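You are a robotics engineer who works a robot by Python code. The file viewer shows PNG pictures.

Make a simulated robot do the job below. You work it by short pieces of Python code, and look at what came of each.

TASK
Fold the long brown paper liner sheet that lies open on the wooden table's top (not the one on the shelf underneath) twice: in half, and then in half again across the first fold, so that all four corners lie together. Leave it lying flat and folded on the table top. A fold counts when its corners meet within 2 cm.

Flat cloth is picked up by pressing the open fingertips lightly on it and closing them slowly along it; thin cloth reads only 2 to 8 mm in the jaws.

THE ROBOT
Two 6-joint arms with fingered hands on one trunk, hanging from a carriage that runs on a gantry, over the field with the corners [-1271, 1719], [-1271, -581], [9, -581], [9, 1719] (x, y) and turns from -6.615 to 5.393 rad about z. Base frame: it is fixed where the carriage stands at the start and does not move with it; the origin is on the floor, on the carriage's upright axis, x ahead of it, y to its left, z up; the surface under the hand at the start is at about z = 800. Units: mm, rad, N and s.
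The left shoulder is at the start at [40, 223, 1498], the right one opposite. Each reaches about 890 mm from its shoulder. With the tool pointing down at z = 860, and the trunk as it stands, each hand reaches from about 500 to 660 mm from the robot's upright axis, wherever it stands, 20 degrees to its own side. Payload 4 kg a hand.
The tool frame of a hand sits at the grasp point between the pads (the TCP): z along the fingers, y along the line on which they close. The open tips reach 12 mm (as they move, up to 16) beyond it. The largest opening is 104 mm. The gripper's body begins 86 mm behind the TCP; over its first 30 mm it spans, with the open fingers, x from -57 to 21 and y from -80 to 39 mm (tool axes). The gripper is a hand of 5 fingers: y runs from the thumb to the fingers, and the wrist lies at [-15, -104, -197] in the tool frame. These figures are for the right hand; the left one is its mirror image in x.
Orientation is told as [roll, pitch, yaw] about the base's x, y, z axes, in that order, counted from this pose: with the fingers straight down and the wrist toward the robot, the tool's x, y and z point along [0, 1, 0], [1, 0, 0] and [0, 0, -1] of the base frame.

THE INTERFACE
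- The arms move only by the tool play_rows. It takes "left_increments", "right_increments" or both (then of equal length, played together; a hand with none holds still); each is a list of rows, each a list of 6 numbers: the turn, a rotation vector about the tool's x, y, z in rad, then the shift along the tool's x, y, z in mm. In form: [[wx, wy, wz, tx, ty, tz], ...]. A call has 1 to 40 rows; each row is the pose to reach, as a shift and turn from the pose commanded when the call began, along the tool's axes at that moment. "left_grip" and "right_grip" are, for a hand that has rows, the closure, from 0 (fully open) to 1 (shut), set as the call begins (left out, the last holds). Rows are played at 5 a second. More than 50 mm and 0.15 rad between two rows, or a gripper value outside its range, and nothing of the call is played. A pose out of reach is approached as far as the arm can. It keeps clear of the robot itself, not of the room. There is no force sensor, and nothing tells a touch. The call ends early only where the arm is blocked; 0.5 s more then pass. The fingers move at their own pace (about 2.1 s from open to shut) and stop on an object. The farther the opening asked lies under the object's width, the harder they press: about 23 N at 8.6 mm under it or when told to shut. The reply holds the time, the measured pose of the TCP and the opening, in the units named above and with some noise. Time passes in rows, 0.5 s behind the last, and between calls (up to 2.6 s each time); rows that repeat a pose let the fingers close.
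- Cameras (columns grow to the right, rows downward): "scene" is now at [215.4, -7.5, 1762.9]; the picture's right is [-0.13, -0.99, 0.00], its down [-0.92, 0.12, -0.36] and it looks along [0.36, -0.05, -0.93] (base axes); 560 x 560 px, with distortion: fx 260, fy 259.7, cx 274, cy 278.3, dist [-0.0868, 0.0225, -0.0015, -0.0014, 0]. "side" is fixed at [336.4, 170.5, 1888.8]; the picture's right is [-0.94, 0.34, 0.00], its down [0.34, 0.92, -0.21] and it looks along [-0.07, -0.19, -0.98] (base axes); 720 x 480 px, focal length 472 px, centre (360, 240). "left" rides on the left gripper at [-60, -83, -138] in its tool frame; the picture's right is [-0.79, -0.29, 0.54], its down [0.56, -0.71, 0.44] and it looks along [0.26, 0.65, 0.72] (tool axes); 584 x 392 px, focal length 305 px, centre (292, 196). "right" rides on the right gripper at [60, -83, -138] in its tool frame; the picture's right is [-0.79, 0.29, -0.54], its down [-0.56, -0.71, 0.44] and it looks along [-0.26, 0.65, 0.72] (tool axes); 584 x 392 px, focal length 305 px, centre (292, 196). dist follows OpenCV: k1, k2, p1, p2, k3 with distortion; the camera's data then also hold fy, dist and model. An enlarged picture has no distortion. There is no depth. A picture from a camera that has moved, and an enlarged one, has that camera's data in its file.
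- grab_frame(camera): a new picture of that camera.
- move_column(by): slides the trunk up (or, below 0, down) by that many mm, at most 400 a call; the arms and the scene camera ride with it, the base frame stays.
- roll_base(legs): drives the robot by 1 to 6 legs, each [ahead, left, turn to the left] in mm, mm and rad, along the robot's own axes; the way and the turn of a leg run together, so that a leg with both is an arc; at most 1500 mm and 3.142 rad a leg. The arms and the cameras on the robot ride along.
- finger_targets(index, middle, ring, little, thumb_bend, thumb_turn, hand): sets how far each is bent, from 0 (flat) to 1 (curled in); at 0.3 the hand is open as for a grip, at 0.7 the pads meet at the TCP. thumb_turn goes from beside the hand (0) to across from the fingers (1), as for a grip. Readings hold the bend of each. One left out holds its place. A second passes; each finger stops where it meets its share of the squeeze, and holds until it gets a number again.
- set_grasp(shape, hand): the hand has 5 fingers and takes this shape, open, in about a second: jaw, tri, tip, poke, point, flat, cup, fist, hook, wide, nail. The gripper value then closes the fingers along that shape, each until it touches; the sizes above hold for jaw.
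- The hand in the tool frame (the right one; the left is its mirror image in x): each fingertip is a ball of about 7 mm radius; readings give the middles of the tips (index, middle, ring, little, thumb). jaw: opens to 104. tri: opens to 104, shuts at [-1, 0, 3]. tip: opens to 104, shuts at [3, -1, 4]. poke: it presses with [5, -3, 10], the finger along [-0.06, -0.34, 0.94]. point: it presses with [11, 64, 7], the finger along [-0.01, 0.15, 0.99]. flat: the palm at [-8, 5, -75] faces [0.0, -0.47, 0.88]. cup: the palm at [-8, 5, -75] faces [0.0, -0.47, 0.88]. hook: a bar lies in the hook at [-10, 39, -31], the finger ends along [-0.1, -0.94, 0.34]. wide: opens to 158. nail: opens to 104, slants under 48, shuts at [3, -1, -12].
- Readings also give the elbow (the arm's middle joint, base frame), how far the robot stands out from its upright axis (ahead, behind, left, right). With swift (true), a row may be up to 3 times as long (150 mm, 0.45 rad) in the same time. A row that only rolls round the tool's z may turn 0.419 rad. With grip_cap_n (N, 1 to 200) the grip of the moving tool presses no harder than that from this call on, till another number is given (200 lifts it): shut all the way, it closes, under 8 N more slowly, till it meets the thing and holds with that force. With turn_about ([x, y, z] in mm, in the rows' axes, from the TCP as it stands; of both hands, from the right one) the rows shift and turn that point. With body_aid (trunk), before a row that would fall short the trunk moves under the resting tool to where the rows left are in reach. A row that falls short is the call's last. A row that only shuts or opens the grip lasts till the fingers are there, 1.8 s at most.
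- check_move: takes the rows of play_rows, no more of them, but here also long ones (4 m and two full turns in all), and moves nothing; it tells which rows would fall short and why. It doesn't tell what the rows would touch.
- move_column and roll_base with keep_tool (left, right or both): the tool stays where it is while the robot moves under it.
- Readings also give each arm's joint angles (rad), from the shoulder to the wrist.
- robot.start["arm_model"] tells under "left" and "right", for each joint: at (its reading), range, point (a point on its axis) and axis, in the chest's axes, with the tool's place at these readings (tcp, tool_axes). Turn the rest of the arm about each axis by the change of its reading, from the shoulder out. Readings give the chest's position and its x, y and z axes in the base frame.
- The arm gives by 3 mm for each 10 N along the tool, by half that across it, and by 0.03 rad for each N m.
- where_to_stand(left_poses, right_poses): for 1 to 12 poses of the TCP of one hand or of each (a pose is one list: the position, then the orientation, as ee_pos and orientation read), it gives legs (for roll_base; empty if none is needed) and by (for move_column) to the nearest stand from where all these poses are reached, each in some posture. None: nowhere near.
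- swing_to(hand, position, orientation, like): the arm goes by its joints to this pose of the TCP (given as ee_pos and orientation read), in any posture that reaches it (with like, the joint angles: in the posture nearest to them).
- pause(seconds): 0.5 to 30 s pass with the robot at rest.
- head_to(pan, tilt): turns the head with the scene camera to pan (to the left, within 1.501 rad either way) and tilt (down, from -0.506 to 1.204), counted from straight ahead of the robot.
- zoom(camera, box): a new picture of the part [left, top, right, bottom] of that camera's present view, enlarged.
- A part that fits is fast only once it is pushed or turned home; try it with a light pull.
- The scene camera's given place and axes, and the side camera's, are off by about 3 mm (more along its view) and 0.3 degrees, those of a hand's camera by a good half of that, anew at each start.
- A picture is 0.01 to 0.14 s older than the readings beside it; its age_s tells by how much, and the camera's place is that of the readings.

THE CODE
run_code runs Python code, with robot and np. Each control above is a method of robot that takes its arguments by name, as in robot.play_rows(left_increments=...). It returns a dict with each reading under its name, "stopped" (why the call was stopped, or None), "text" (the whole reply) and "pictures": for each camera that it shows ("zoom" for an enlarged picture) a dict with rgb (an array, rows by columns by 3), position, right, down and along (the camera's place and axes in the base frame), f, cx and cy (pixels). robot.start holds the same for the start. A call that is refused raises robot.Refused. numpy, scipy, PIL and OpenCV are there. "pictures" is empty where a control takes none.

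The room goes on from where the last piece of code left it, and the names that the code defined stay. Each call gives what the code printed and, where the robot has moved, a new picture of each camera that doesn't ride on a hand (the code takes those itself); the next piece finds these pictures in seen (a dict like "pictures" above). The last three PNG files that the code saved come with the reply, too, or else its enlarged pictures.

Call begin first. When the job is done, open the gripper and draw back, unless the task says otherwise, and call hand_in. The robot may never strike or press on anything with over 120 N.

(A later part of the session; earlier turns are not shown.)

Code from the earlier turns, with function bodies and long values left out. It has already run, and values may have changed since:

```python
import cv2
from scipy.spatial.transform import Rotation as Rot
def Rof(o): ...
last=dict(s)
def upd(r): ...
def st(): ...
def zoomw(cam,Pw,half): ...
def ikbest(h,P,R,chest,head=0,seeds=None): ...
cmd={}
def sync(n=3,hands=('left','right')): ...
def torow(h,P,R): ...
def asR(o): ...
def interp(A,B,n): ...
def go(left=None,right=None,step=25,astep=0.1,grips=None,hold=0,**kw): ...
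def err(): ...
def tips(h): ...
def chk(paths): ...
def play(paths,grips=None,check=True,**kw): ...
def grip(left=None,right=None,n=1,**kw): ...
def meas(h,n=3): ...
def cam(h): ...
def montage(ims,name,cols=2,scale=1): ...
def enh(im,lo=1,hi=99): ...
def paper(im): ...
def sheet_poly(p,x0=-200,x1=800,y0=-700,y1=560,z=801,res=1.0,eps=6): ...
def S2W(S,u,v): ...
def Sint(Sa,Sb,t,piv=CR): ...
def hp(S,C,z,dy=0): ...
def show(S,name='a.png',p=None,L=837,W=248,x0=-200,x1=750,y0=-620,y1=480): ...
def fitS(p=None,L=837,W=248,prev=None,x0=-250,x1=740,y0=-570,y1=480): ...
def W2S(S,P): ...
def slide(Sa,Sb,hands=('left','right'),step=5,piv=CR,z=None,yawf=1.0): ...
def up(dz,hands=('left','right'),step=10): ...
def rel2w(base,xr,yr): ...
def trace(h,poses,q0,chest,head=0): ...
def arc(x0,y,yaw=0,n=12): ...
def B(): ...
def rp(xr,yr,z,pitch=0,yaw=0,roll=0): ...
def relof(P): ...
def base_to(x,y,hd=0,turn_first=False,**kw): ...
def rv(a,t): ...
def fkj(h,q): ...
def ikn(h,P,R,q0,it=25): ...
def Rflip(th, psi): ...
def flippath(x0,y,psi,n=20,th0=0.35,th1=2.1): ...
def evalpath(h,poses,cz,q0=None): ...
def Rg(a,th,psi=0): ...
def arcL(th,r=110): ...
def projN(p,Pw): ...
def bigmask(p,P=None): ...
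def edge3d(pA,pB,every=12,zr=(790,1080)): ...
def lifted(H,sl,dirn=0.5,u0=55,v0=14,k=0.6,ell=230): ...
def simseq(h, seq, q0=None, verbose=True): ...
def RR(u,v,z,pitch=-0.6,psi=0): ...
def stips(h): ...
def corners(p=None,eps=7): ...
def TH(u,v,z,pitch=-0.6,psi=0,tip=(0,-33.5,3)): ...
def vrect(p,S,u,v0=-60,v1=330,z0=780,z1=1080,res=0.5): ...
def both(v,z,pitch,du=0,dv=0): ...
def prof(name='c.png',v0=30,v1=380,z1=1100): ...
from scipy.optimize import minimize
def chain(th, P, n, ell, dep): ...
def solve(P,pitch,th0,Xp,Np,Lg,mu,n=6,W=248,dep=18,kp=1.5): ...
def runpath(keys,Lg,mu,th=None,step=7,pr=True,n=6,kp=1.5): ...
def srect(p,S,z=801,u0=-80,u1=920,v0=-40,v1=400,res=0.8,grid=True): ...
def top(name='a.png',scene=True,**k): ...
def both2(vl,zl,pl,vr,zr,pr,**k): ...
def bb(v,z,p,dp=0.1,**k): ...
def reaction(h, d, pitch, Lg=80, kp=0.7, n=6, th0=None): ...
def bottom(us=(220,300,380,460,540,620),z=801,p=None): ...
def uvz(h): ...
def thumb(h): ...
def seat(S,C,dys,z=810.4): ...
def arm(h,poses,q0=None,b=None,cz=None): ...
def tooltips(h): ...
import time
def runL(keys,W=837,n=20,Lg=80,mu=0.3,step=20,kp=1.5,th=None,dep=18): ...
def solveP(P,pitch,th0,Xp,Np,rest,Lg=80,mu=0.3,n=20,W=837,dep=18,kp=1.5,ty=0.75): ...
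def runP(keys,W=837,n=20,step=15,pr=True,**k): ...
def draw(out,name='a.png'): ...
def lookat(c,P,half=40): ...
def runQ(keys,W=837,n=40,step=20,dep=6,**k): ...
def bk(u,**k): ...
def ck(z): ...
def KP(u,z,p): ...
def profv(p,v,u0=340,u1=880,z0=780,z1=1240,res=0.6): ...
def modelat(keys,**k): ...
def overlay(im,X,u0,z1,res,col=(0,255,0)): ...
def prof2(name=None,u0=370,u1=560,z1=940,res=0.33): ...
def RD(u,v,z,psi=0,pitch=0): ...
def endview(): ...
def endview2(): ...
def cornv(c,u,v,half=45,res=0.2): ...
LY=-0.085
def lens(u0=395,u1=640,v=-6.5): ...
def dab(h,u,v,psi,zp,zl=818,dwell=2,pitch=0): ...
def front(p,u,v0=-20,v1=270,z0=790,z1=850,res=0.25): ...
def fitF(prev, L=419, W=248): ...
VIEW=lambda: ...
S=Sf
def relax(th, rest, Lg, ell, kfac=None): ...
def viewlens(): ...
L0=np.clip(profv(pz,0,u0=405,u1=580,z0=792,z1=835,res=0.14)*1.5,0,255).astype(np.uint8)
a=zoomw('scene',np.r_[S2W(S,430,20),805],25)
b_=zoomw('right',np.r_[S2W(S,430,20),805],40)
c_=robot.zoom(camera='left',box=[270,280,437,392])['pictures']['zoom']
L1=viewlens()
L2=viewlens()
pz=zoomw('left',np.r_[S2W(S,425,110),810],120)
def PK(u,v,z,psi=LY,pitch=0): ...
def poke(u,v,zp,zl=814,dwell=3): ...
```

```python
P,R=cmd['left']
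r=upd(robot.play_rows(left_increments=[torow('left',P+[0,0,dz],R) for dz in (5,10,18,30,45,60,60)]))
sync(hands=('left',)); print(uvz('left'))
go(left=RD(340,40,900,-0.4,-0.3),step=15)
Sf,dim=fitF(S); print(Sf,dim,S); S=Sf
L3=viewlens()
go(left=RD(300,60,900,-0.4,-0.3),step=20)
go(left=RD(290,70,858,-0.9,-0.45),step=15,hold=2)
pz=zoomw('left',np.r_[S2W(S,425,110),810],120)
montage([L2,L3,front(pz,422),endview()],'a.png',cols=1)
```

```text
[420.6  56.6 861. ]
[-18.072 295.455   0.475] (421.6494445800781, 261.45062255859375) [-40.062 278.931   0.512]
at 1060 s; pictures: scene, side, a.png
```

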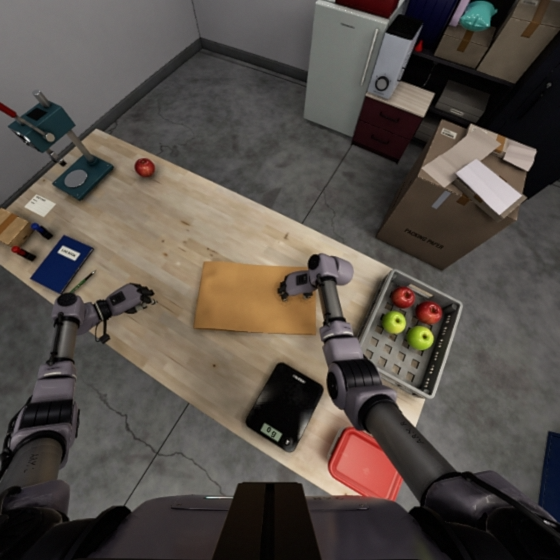

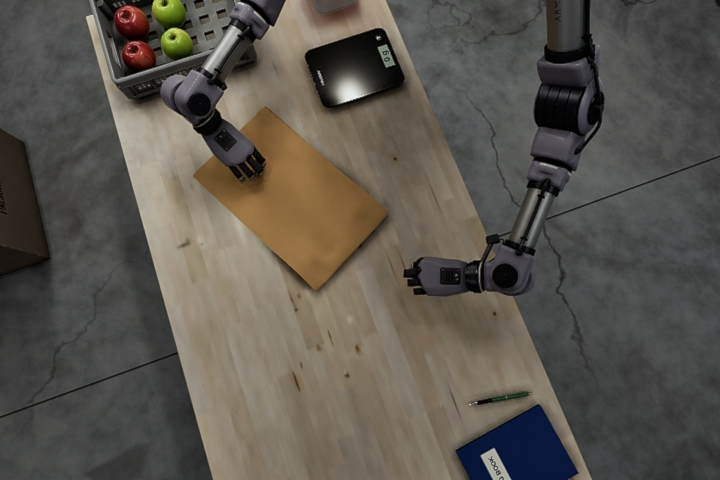

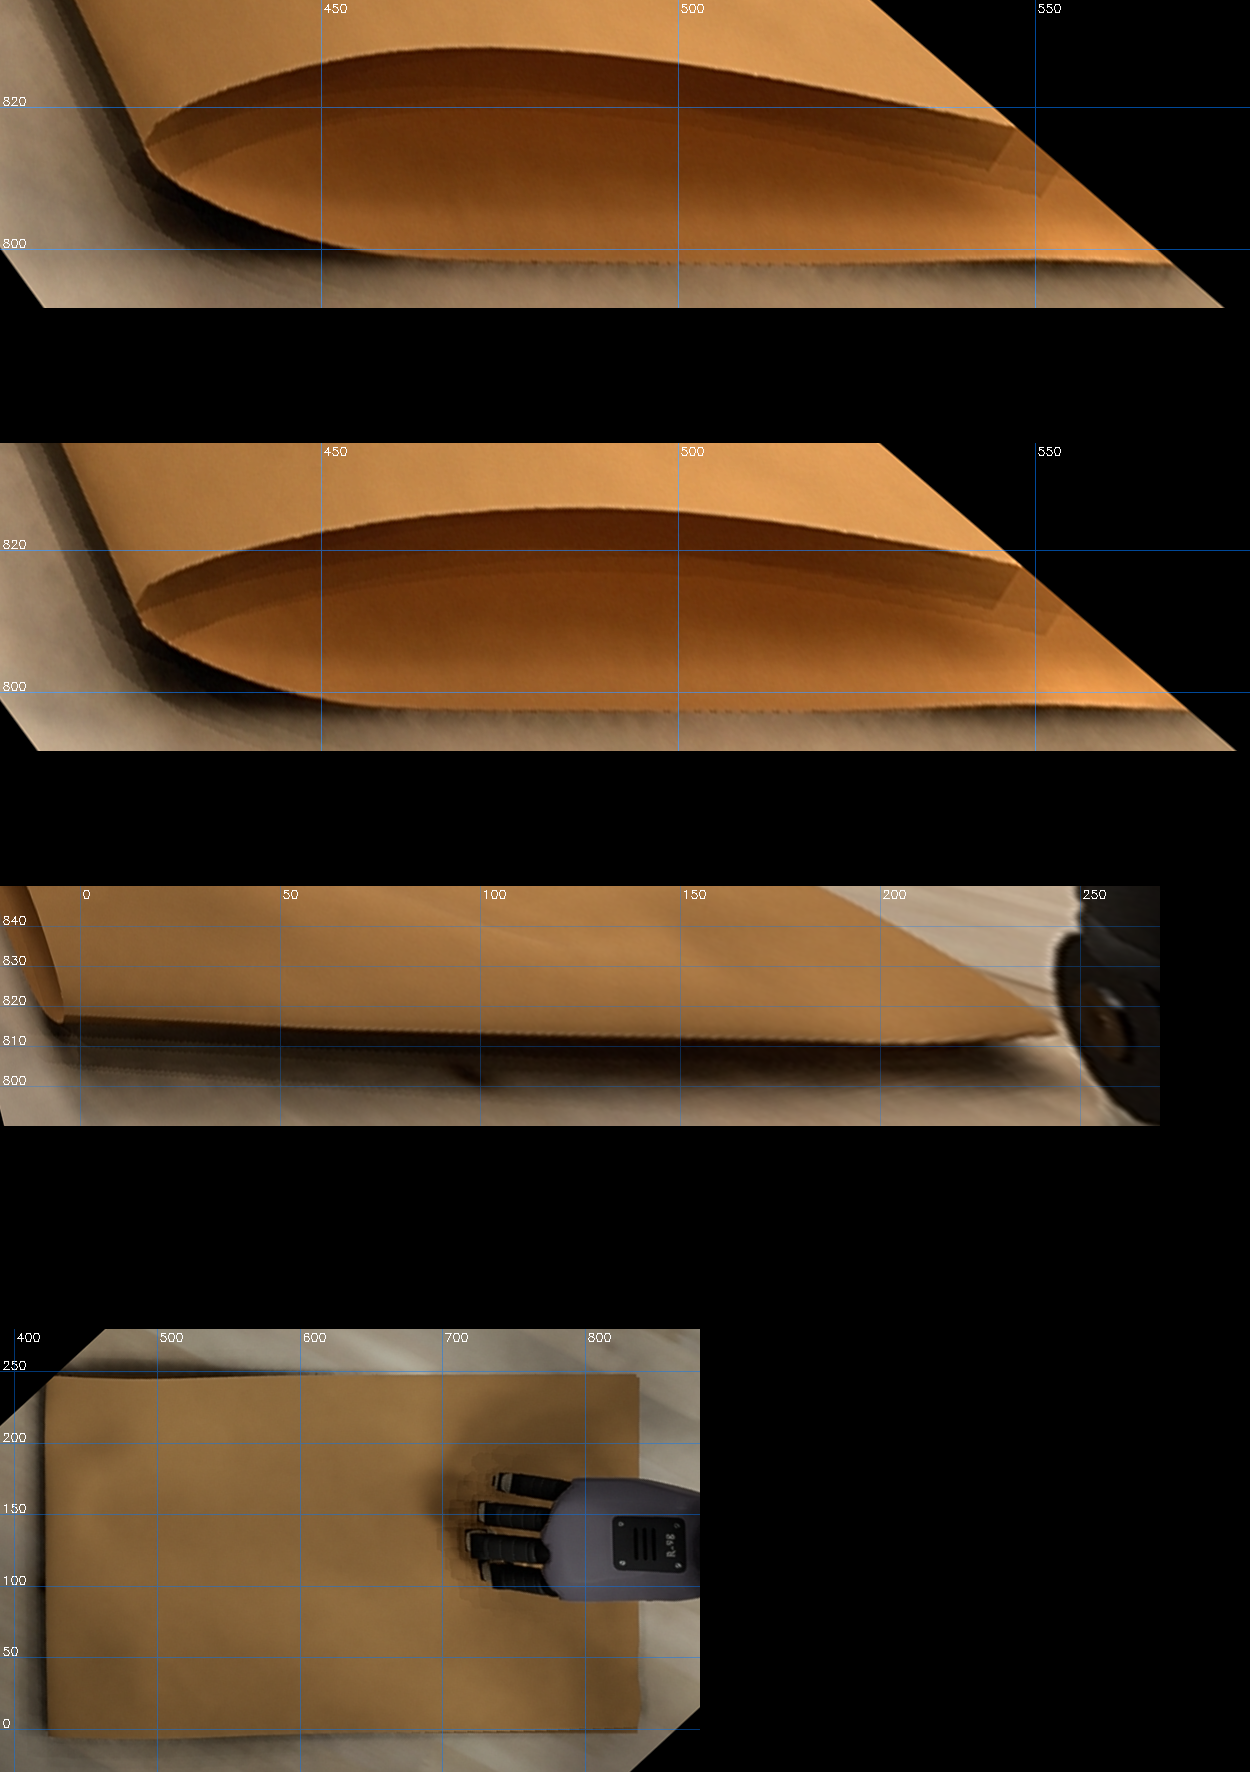

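```python
def relax2(rest,Lg=78,ell=20.7,th=None):
    # 12-cell section, top half may not go below the bottom half
    n=12; w=np.ones(n+1)*ell; w[[0,-1]]/=2; k=Lg**3/ell; kc=3000.
    th=np.r_[np.zeros(5),0.5,np.pi-0.5,np.ones(5)*(np.pi+0.15)] if th is None else th
    def geo(x): return np.stack([np.r_[0,np.cumsum(ell*np.cos(x[:-1]))],x[-1]*50+np.r_[0,np.cumsum(ell*np.sin(x[:-1]))]],-1)
    def E(x):
        X=geo(x); z=X[:,1]; d=np.diff(x[:-1])-rest; pen=np.minimum(z,0)
        zb=np.interp(X[8:,0],np.maximum.accumulate(X[:6,0]),X[:6,1]); p2=np.minimum(z[8:]-zb,0)
        return (w@z+0.5*k*d@d+0.5*kc*(pen@pen+p2@p2))/1000
    x=minimize(E,np.r_[th,0],method='BFGS',options=dict(maxiter=3000)).x; X=geo(x)
    zb=np.interp(X[8:,0],np.maximum.accumulate(X[:6,0]),X[:6,1])
    return x[:-1],X,kc*np.maximum(zb-X[8:,1],0).sum()
ims=[]
for Lg in (78,72):
  for sb,sf in ((0,0),(0,20),(0,30),(0,45),(0,60),(0,90),(30,0),(45,0),(60,0),(90,0),(15,15),(20,20),(30,30),(45,45),(90,90),(90,45),(45,90)):
    rest=np.zeros(11); rest[4:7]=np.radians([sb,90,sf]); th,X,F=relax2(rest,Lg)
    print(Lg,(sb,sf),'h %.0f dx %.0f dz %.0f F %.0f'%(X[:,1].max(),X[0,0]-X[-1,0],X[-1,1]-X[0,1],F),np.degrees(np.diff(th))[2:9].round())
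    if Lg==78:
        im=np.full((150,330,3),255,np.uint8); cv2.polylines(im,[np.stack([X[:,0]*2+60,140-X[:,1]*2],-1).astype(np.int32)],False,(0,0,0),1); cv2.putText(im,str((sb,sf)),(5,15),0,0.5,(200,0,0),1); ims.append(im)
montage(ims,'a.png',cols=4)
```

```text
78 (0, 0) h 124 dx -125 dz 124 F 0 [ 0. -0. -0. 90. -0. -0. -0.]
78 (0, 20) h 73 dx -28 dz 73 F 0 [ -0.   0.   6. 103.  31.   8.   4.]
78 (0, 30) h 45 dx -15 dz 45 F 0 [ -0.   0.   8. 105.  43.   8.   5.]
78 (0, 45) h 25 dx -12 dz 14 F 0 [ -0.   1.   9. 106.  58.   9.   5.]
78 (0, 60) h 22 dx -16 dz 0 F 0 [ -0.   0.   7. 104.  72.   7.   4.]
78 (0, 90) h 21 dx -21 dz -0 F 4 [-0. -0.  0. 95. 95.  2. -0.]
78 (30, 0) h 28 dx 6 dz 19 F 0 [  0.   6.  44. 109.  13.   9.   5.]
78 (45, 0) h 24 dx 9 dz 0 F 0 [  0.   7.  59. 107.  12.   7.   4.]
78 (60, 0) h 22 dx 13 dz -0 F 3 [  0.   5.  72. 103.   8.   4.   2.]
78 (90, 0) h 21 dx 21 dz -0 F 12 [-0.  0. 96. 95.  2. -1. -2.]
78 (15, 15) h 33 dx -3 dz 32 F 0 [  0.   4.  27. 108.  28.   9.   5.]
78 (20, 20) h 27 dx -1 dz 10 F 0 [  0.   5.  33. 108.  33.   8.   5.]
78 (30, 30) h 26 dx -1 dz -0 F 0 [  0.   3.  40. 105.  40.   6.   3.]
78 (45, 45) h 27 dx 0 dz -0 F 8 [-0.  0. 49. 97. 49.  1. -1.]
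78 (90, 90) h 31 dx 1 dz -0 F 51 [ -5.  -9.  76.  76.  76. -13. -11.]
78 (90, 45) h 25 dx 14 dz -0 F 21 [-0. -2. 85. 85. 38. -7. -7.]
78 (45, 90) h 30 dx -11 dz -0 F 23 [-1. -3. 39. 86. 85. -6. -6.]
72 (0, 0) h 124 dx -126 dz 124 F 0 [ 0. -0. -0. 90. -0. -0. -0.]
72 (0, 20) h 32 dx -9 dz 30 F 0 [ -0.   2.  13. 111.  37.  11.   6.]
72 (0, 30) h 25 dx -9 dz 11 F 0 [ -0.   3.  13. 111.  47.  11.   6.]
72 (0, 45) h 22 dx -13 dz 0 F 0 [ -0.   1.  11. 109.  60.  10.   5.]
72 (0, 60) h 22 dx -15 dz -0 F 0 [ -0.   0.   7. 105.  72.   7.   3.]
72 (0, 90) h 21 dx -21 dz -0 F 5 [-0. -0.  0. 96. 95.  2. -1.]
72 (30, 0) h 24 dx 5 dz 0 F 0 [  0.   7.  47. 112.  15.   9.   5.]
72 (45, 0) h 23 dx 9 dz -0 F 2 [  0.   6.  60. 108.  12.   7.   3.]
72 (60, 0) h 21 dx 14 dz -0 F 5 [  0.   4.  72. 104.   8.   4.   1.]
72 (90, 0) h 21 dx 21 dz -0 F 12 [-0.  0. 96. 96.  2. -1. -3.]
72 (15, 15) h 25 dx -3 dz 0 F 0 [  0.   6.  31. 113.  32.  10.   6.]
72 (20, 20) h 25 dx -2 dz 0 F 0 [  0.   4.  34. 111.  35.   9.   5.]
72 (30, 30) h 25 dx -1 dz -0 F 3 [ -0.   1.  40. 106.  41.   6.   2.]
72 (45, 45) h 27 dx 0 dz -0 F 9 [-0.  0. 49. 98. 49.  1. -1.]
72 (90, 90) h 31 dx 1 dz -0 F 41 [ -4.  -8.  76.  77.  76. -13. -12.]
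72 (90, 45) h 24 dx 14 dz -0 F 21 [ 0. -2. 85. 86. 38. -8. -8.]
72 (45, 90) h 29 dx -11 dz -0 F 19 [-0. -3. 38. 87. 85. -6. -7.]
at 1060 s; pictures: a.png
```

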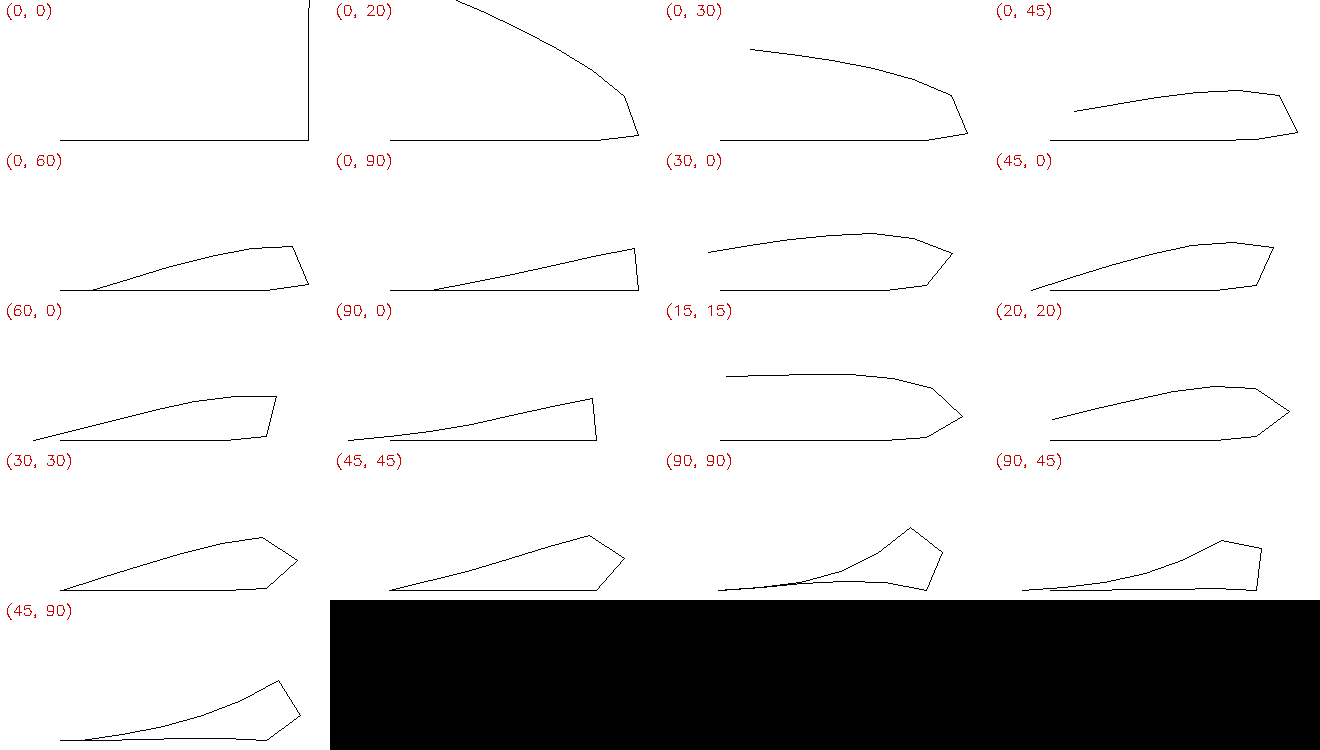

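```python
go(right=(cmd['right'][0]+[0,0,15],None),step=4)
go(right=rp(470,-250,1050,0,1.0),step=20)
go(left=RD(400,100,920,-0.9,0),step=20)
upd(robot.set_grasp(shape='jaw',hand='left'))
Sf,dim=fitF(S); print(Sf,dim,S)
montage([endview(),cornv('side',825,240),cornv('side',825,8)],'a.png',cols=3)
S=Sf
CEN=np.array([628.,124.])
def Sat(c,a): o=np.array(c)-S2W([0,0,a],*CEN); return np.array([o[0],o[1],a])
c0=S2W(S,*CEN); print(c0)
S1=Sat(c0+[-70,135],S[2]-0.17); S2_=Sat([54,30],0.0)
def HP(Sx,u,v,z,psi,pitch=0): return (np.r_[S2W(Sx,u,v),z],Rot.from_euler('z',Sx[2]+psi).as_matrix()@Rof([0,pitch,0]))
for psi in (-1.0,-1.2):
  seq=[HP(S,595,124,900,psi),HP(S,595,124,811,psi),HP(S1,595,124,811,psi),HP(S2_,595,124,811,psi)]
  pl=[];A=cmd['left']
  for T in seq: pl+=interp(A,T,8);A=T
  print(psi,chk({'left':pl})); print(arm('left',pl)[7::8]); print([np.round(relof(T[0])) if True else 0 for T in seq])
```

```text
[-22.086 289.186   0.488] (419.73504638671875, 262.552978515625) [-18.072 295.455   0.475]
[ 381.803 -207.436]
-1.0 [('left hand would fall short', "row 8, 9, 10, 11, 12 (row 8: the arm would meet the robot's body; short by 13.0 mm and 0.0 rad; another posture of the arm reaches the last pose; with body_aid the robot looks for a place from which the rows are in reach)")]
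[[ 0.     0.473  0.184  0.216 -0.218  0.     1.541  0.331 -1.411 -1.017]
 [ 0.     0.391  0.229  0.251 -0.172  0.     1.219  0.41  -1.143 -1.127]
 [ 0.     0.28   0.55   0.379  0.149  0.     1.049  0.783 -1.284 -1.417]
 [ 0.     0.237  0.516  0.118  0.619  0.     1.102  1.269 -1.491 -1.906]]
[array([498.,  96., 900.]), array([498.,  96., 811.]), array([510., 247., 811.]), array([346., 461., 811.])]
-1.2 []
[[ 0.     0.46   0.215  0.275 -0.187  0.     1.477  0.417 -1.508 -1.176]
 [ 0.     0.348  0.253  0.319 -0.149  0.     1.136  0.483 -1.241 -1.31 ]
 [ 0.     0.221  0.547  0.474  0.146  0.     0.901  0.79  -1.373 -1.624]
 [ 0.     0.212  0.392  0.203  0.578  0.     1.015  1.16  -1.615 -2.088]]
[array([498.,  96., 900.]), array([498.,  96., 811.]), array([510., 247., 811.]), array([346., 461., 811.])]
at 1067 s; pictures: scene, side
```

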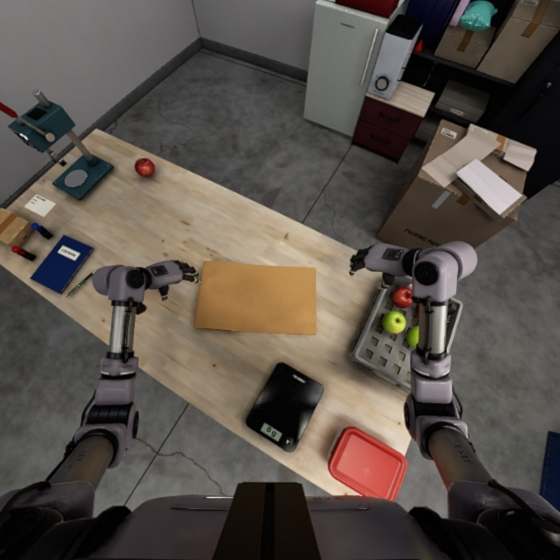

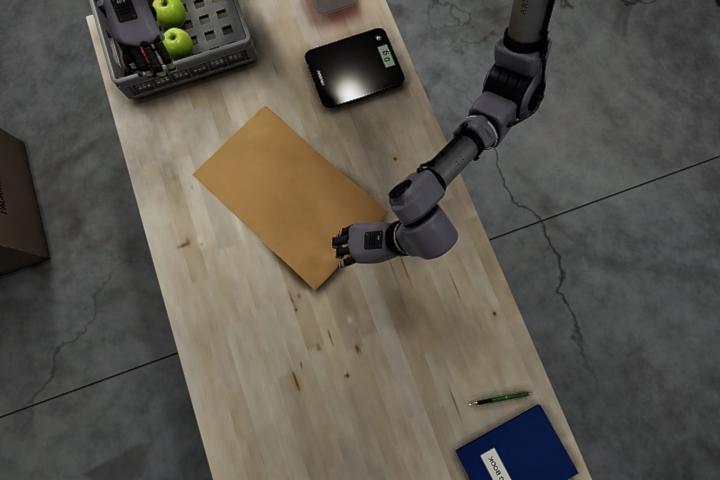

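```python
def fitE(prev,ua=610,ub=815,uend=837,W=248,it=2,z=801):
    p=zoomw('side',np.r_[S2W(prev,(ua+uend)/2,W/2),800],110); Sx=np.array(prev,float)
    for _ in range(it):
        u0,u1,v0,v1,res=ua,uend+60,-60,W+60,0.5
        im=srect(p,Sx,z=z,u0=u0,u1=u1,v0=v0,v1=v1,res=res,grid=False); m=paper(im).astype(np.uint8)
        m=cv2.morphologyEx(m,cv2.MORPH_OPEN,np.ones((5,5),np.uint8))
        us=[];fa=[];ne=[]
        for u in np.arange(ua+5,ub,5.):
            r=np.where(m[:,int((u-u0)/res)])[0]
            if len(r)>50: us.append(u);fa.append(v1-r[0]*res);ne.append(v1-(r[-1]+1)*res)
        us=np.array(us)
        def rob(x,y):
            y=np.array(y); k=np.ones(len(x),bool)
            for _ in range(4):
                c=np.polyfit(x[k],y[k],1); e=abs(np.polyval(c,x)-y); k=e<=max(0.8,2*np.median(e))
            return c
        cf,cn=rob(us-uend,fa),rob(us-uend,ne)
        vs=np.arange(40,W-20,5.); re=[u0+(np.where(m[int((v1-v)/res)])[0][-1]+1)*res for v in vs]; cr=rob(vs-W/2,re)
        da=np.mean([np.arctan(cf[0]),np.arctan(cn[0]),-np.arctan(cr[0])]); mid=S2W(Sx,cr[1],(cf[1]+cn[1])/2)
        a=Sx[2]+da; o=mid-S2W([0,0,a],uend,W/2); Sx=np.array([o[0],o[1],a])
    return Sx,round(cf[1]-cn[1],1),np.round([cf[0],cn[0],-cr[0]],4)
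S,w,sl=fitE(S); print(S,w,sl)
go(left=RD(330,100,960,-0.9,0),step=20)
montage([endview(),cornv('side',825,240),cornv('side',825,8)],'a.png',cols=3)
```

```text
[-19.872 291.858   0.476] 249.3 [-0.004 -0.003  0.009]
at 1071 s; pictures: scene, side
```

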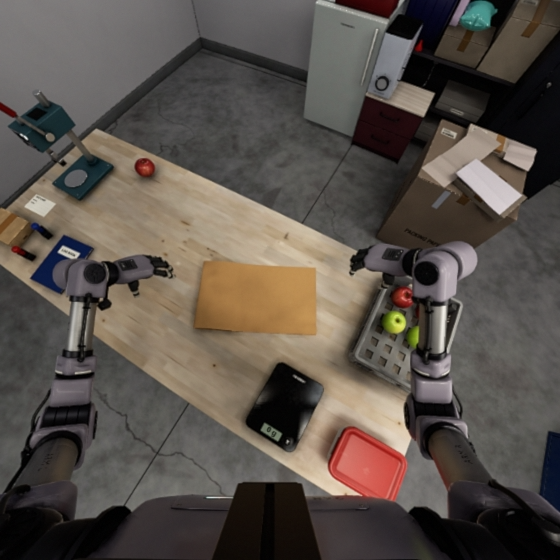

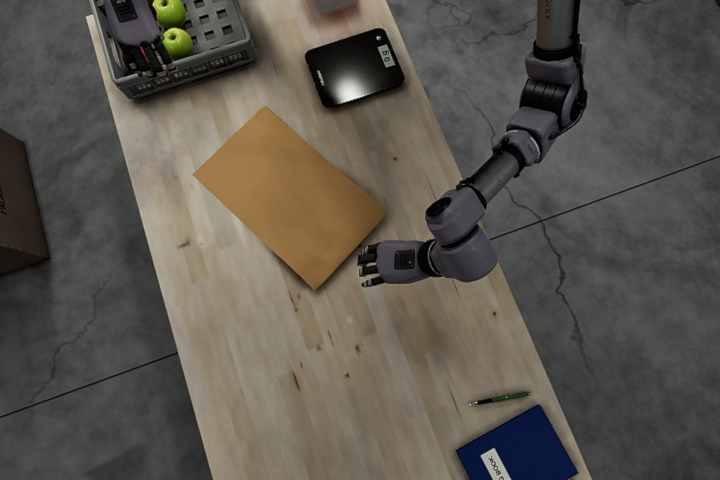

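```python
montage([endview(),endview2(),cornv('side',825,240),cornv('side',825,8)],'a.png',cols=2)
psi=-1.2
go(left=HP(S,590,124,880,psi),step=20)
go(left=HP(S,595,124,840,psi),step=10)
go(left=HP(S,595,124,818,psi,-0.012),step=5,hold=2)
P=meas('left',2)[0]; offL=np.clip(P[2]-818,-2,2); print(offL)
go(left=HP(S,595,124,810-offL,psi,-0.012),step=2,hold=2)
print(meas('left',2)[0],stips('left'))
```

```text
0.2999999999999545
[ 363.85 -179.85  811.3 ] [[654.0, 136.0, 809.0], [647.0, 155.0, 808.0], [639.0, 175.0, 812.0], [625.0, 195.0, 831.0], [539.0, 104.0, 809.0]]
at 1090 s; pictures: scene, side, a.png
```

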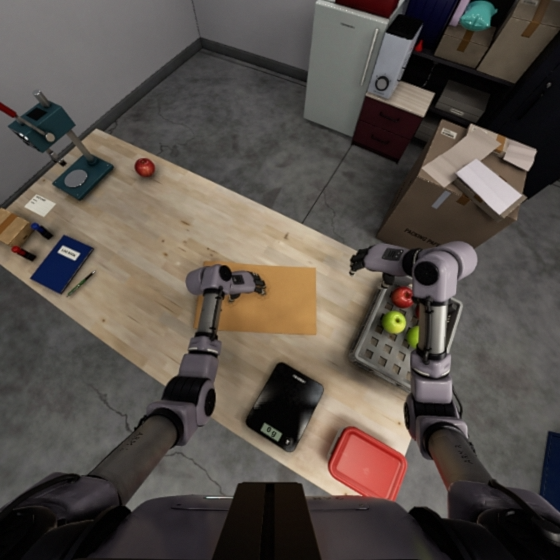

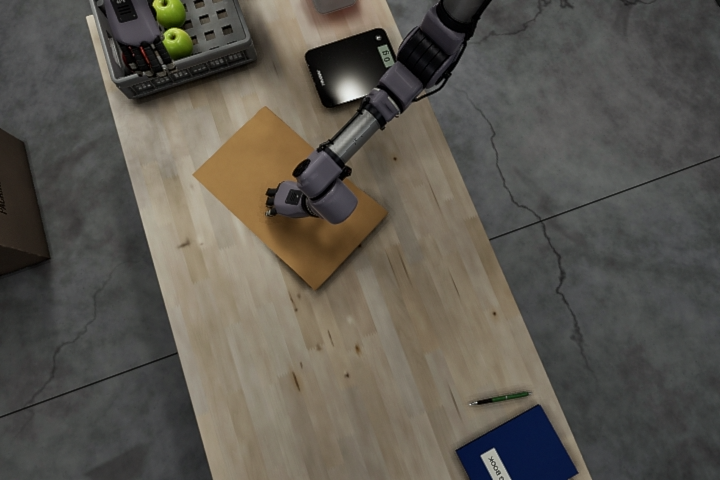

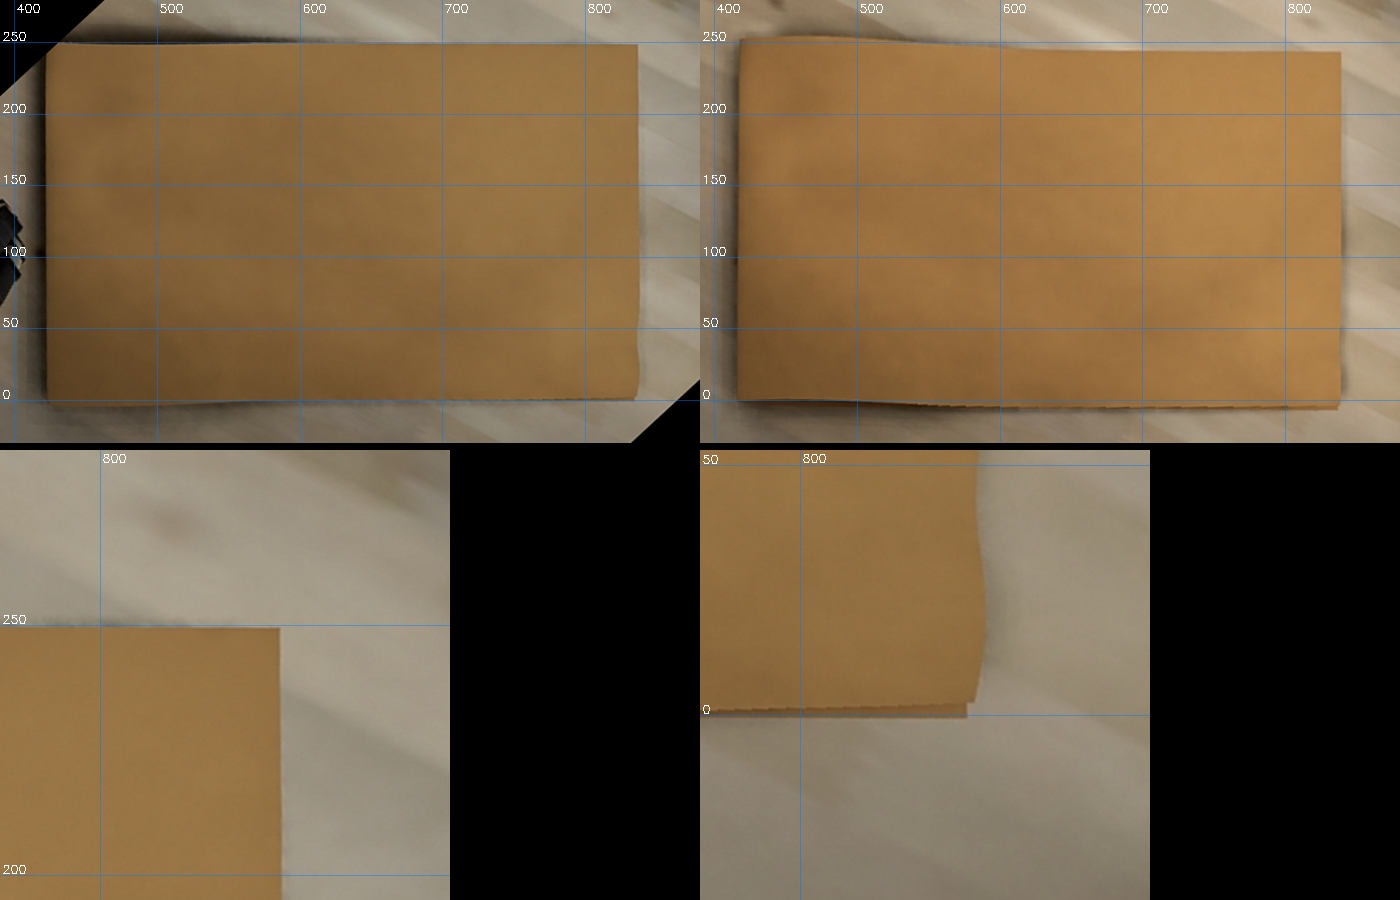

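```python
c0=S2W(S,*CEN); S1=Sat(c0+[-70,135],S[2]-0.17)
slide(S,S1,hands=('left',),step=4,piv=CEN)
print(meas('left',2)[0]-cmd['left'][0])
Sm,w,sl=fitE(S1,ua=700); print(S1,Sm,w,sl); S=Sm
montage([endview(),endview2(),cornv('side',825,240),cornv('side',825,8)],'a.png',cols=2)
```

```text
[0.463 1.17  0.65 ]
[  0.692 486.956   0.306] [-20.067 473.728   0.343] 249.2 [-0.006  0.001  0.007]
at 1102 s; pictures: scene, side, a.png
```

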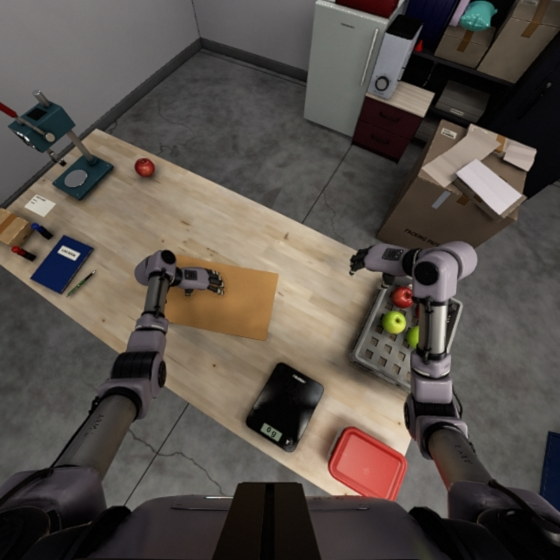

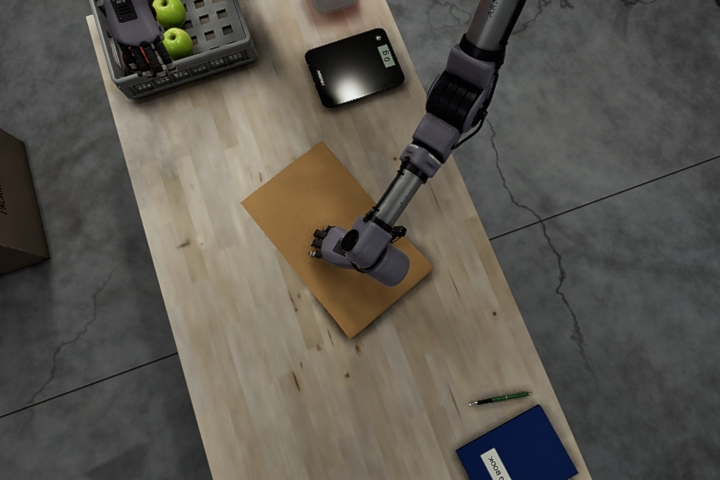

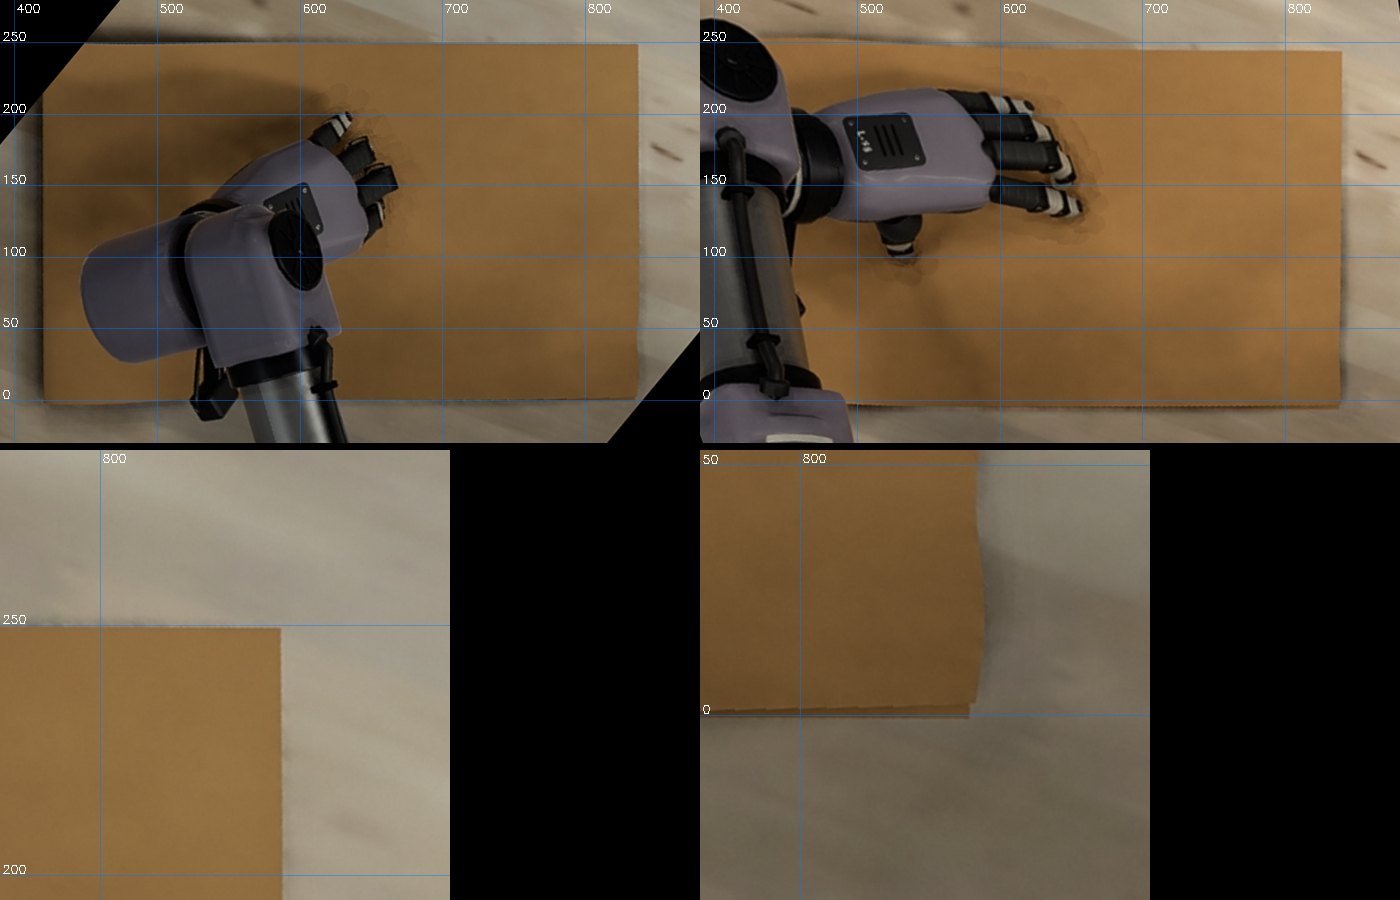

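```python
Sa=Sat([170,-5],0.12)
slide(S,Sa,hands=('left',),step=4,piv=CEN)
S,w,sl=fitE(Sa,ua=700); print(Sa,S,w,sl,meas('left',2)[0]-cmd['left'][0])
Sb=Sat([70,28],0.0)
slide(S,Sb,hands=('left',),step=4,piv=CEN)
S,w,sl=fitE(Sb,ua=700); print(Sb,S,w,sl,meas('left',2)[0]-cmd['left'][0]); st()
montage([endview(),endview2(),cornv('side',825,240),cornv('side',825,8)],'a.png',cols=2)
```

```text
[-28.288 603.64    0.12 ] [-35.138 601.027   0.131] 249.0 [-0.009  0.001  0.006] [-0.491  0.287 -0.2  ]
[-54. 656.   0.] [-47.572 658.553  -0.01 ] 249.3 [-0.002 -0.001  0.004] [-0.174  0.941  1.45 ]
left [72.1, 63.6, 811.2] [0.006, -0.017, -1.246] w 95.7 q [0.286, 0.536, 0.0, 0.929, 1.103, -1.653, -2.147]
right [511.3, -492.5, 1047.0] [-0.002, 0.004, 1.521] w 64.0 q [0.201, 0.309, 0.0, 2.032, 0.843, -1.723, -0.648]
base [-18.4, -508.7, 0.519] chest [-19.5, -506.8, 1422.6] t 1120.8
at 1124 s; pictures: scene, side, a.png
```

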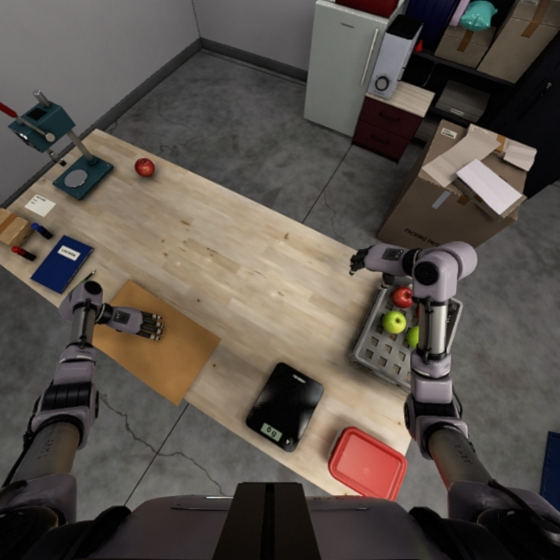

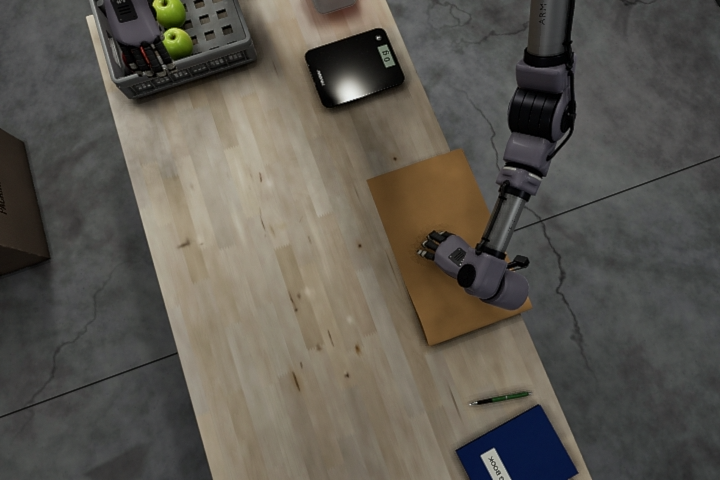

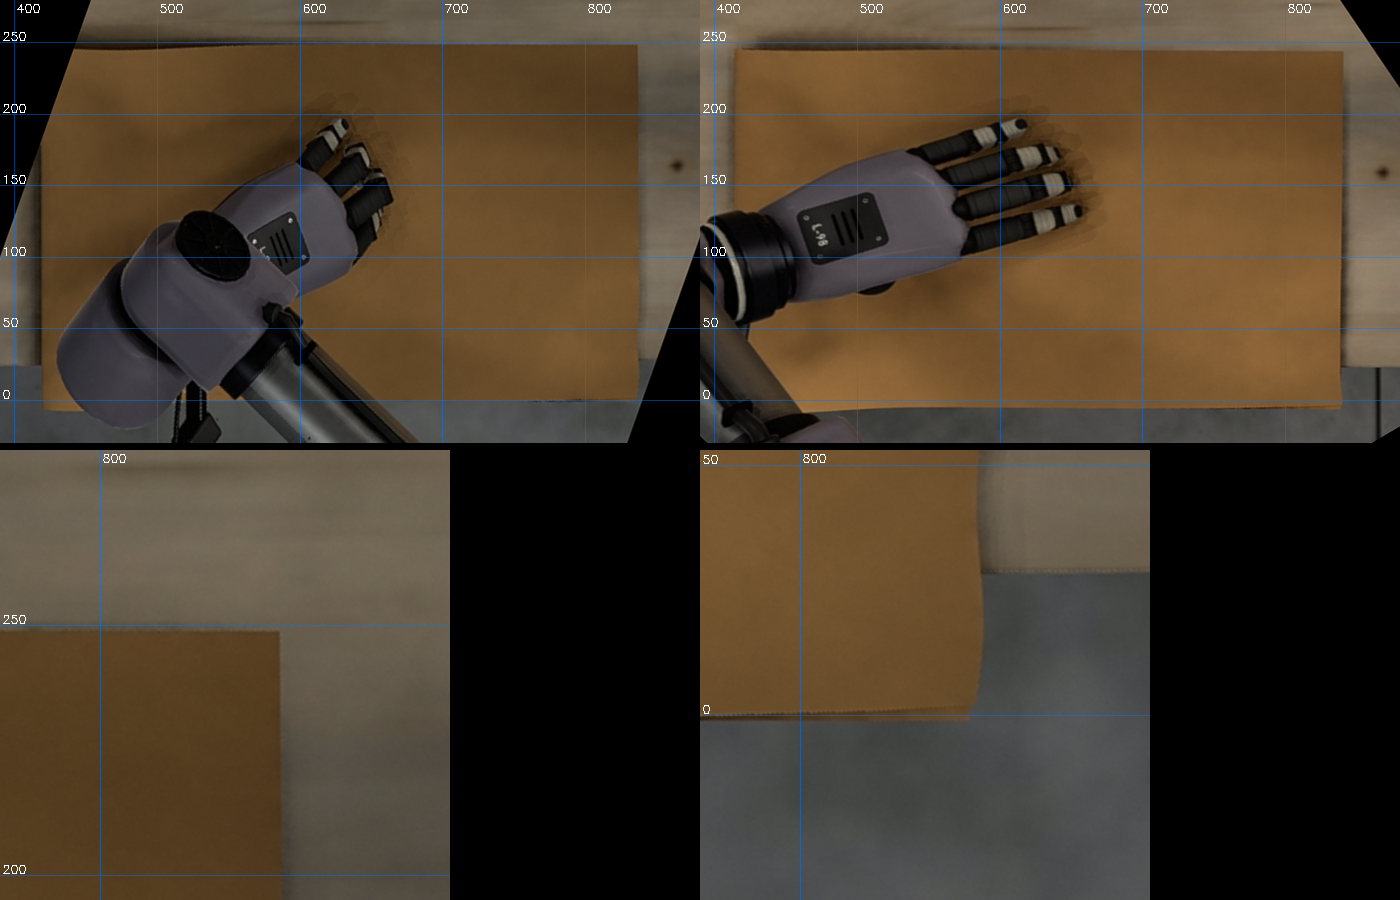

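```python
Sb=Sat(S2W(S,*CEN)+[-22,0],0.0)
slide(S,Sb,hands=('left',),step=3,piv=CEN)
up(12,('left',),step=3); up(100,('left',),step=20)
go(left=rp(430,330,1050,0,-0.6),step=25)
S,w,sl=fitE(Sb); print(Sb,S,w,sl)
montage([endview(),endview2(),cornv('side',825,240),cornv('side',825,8)],'a.png',cols=2)
```

```text
[-75.783 657.359   0.   ] [-133.811  638.538    0.112] 166.7 [-0.16   0.274 -0.133]
at 1135 s; pictures: scene, side, a.png
```

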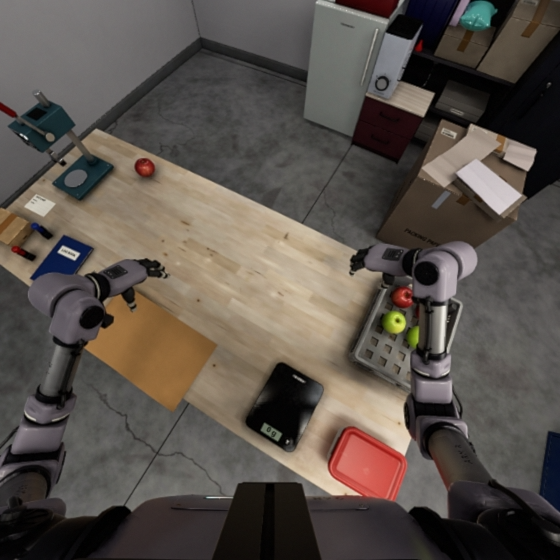

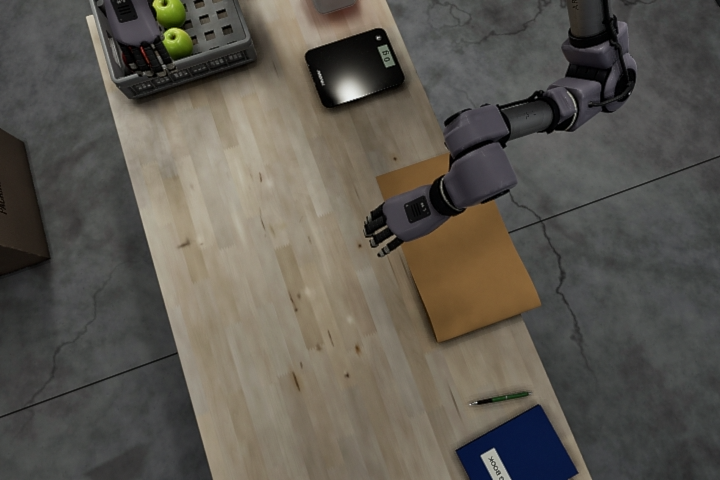

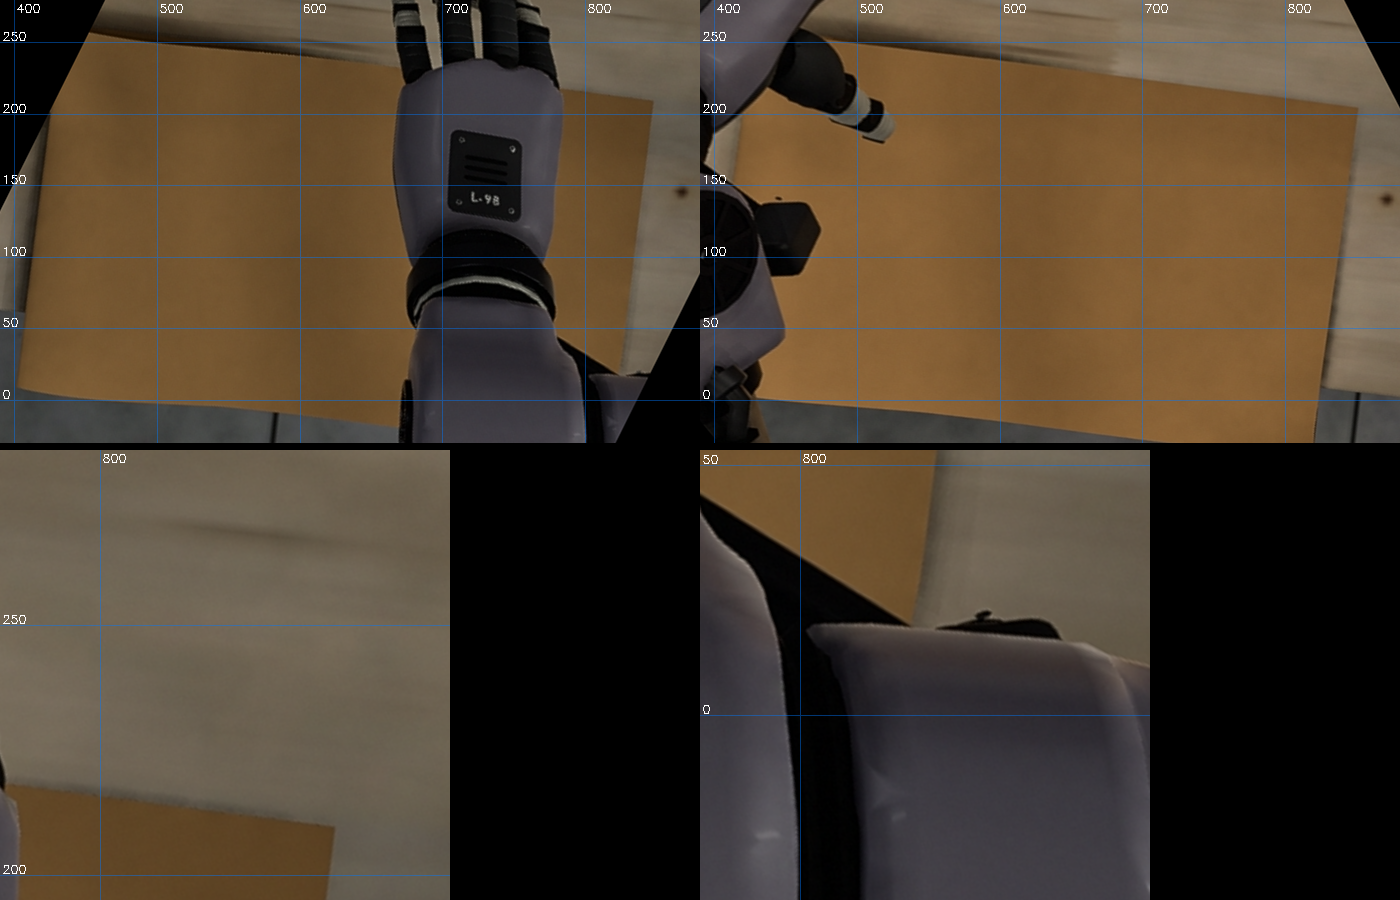

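```python
o=S2W(Sb,418.5,0); S=np.array([o[0],o[1],0.0]); print(S)
def seqL(uL,pe=0.7,ps=-0.62):
    return [TH(uL,-50,800,ps,0,(0,-49,3)),TH(uL,24,768,ps,0,(0,-49,3)),TH(uL,50,880,ps,0,(0,-9,3)),RR(uL,124,950,0.05),RR(uL,215,890,0.5),RR(uL,240,818,pe),RR(uL,282,822,pe-0.05)]
def seqR(uR): return [RD(uR+40,232,900,np.pi/2),RD(uR,232,811,np.pi/2),RD(uR,180,860,np.pi/2),RD(uR-15,130,811,np.pi/2),RD(uR,100,811,np.pi/2)]
def score(h,seq,b,cz,q0):
    Rb=Rot.from_euler('z',b[2]).as_matrix(); c=np.array([b[0],b[1],cz]); q=np.array(q0,float); L=[]
    pl=[seq[0]]
    for A,Bk in zip(seq[:-1],seq[1:]): pl+=interp(A,Bk,3)
    for k,(P,R) in enumerate(pl):
        q,e,sv,m,ps=ikn(h,Rb.T@(P-c),Rb.T@R,q,40 if k==0 else 10); L.append((e,sv,m,q[1],q[3],ps[2,2]+cz,q[5]))
    L=np.array(L); return L[:,0].max(),L[:,1].min(),L[:,2].min(),L[:,3].min(),L[:,4].min(),L[:,5].min(),L[:,6].max()
res=[]; t=time.time()
for hd in (-0.2,0,0.2,0.4):
  for bv in (-300,-340,-380):
    for cz in (1230,1270,1310):
      for bu in (230,270,310,350,400):
        b=np.r_[S2W(S,bu,bv),hd]
        sl_=score('left',seqL(60),b,cz,[-0.5,0.1,0,2.0,0,-0.6,0])
        if sl_[0]>0.01 or sl_[2]<0.03 or sl_[3]<-0.2: continue
        sr=score('right',seqR(350),b,cz,[0.4,-0.1,0,1.4,0.5,-1.6,-1.5])
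        if sr[0]>0.01 or sr[2]<0.03: continue
        res.append((hd,bu,bv,cz,*sl_[1:],*sr[1:]))
print(time.time()-t)
res.sort(key=lambda r:-min(r[6],r[12]))
for r in res[:25]: print(np.round(r,2))
```

```text
[-75.783 238.859   0.   ]
7.042852401733398
at 1135 s; pictures: none, as the robot has not moved
```

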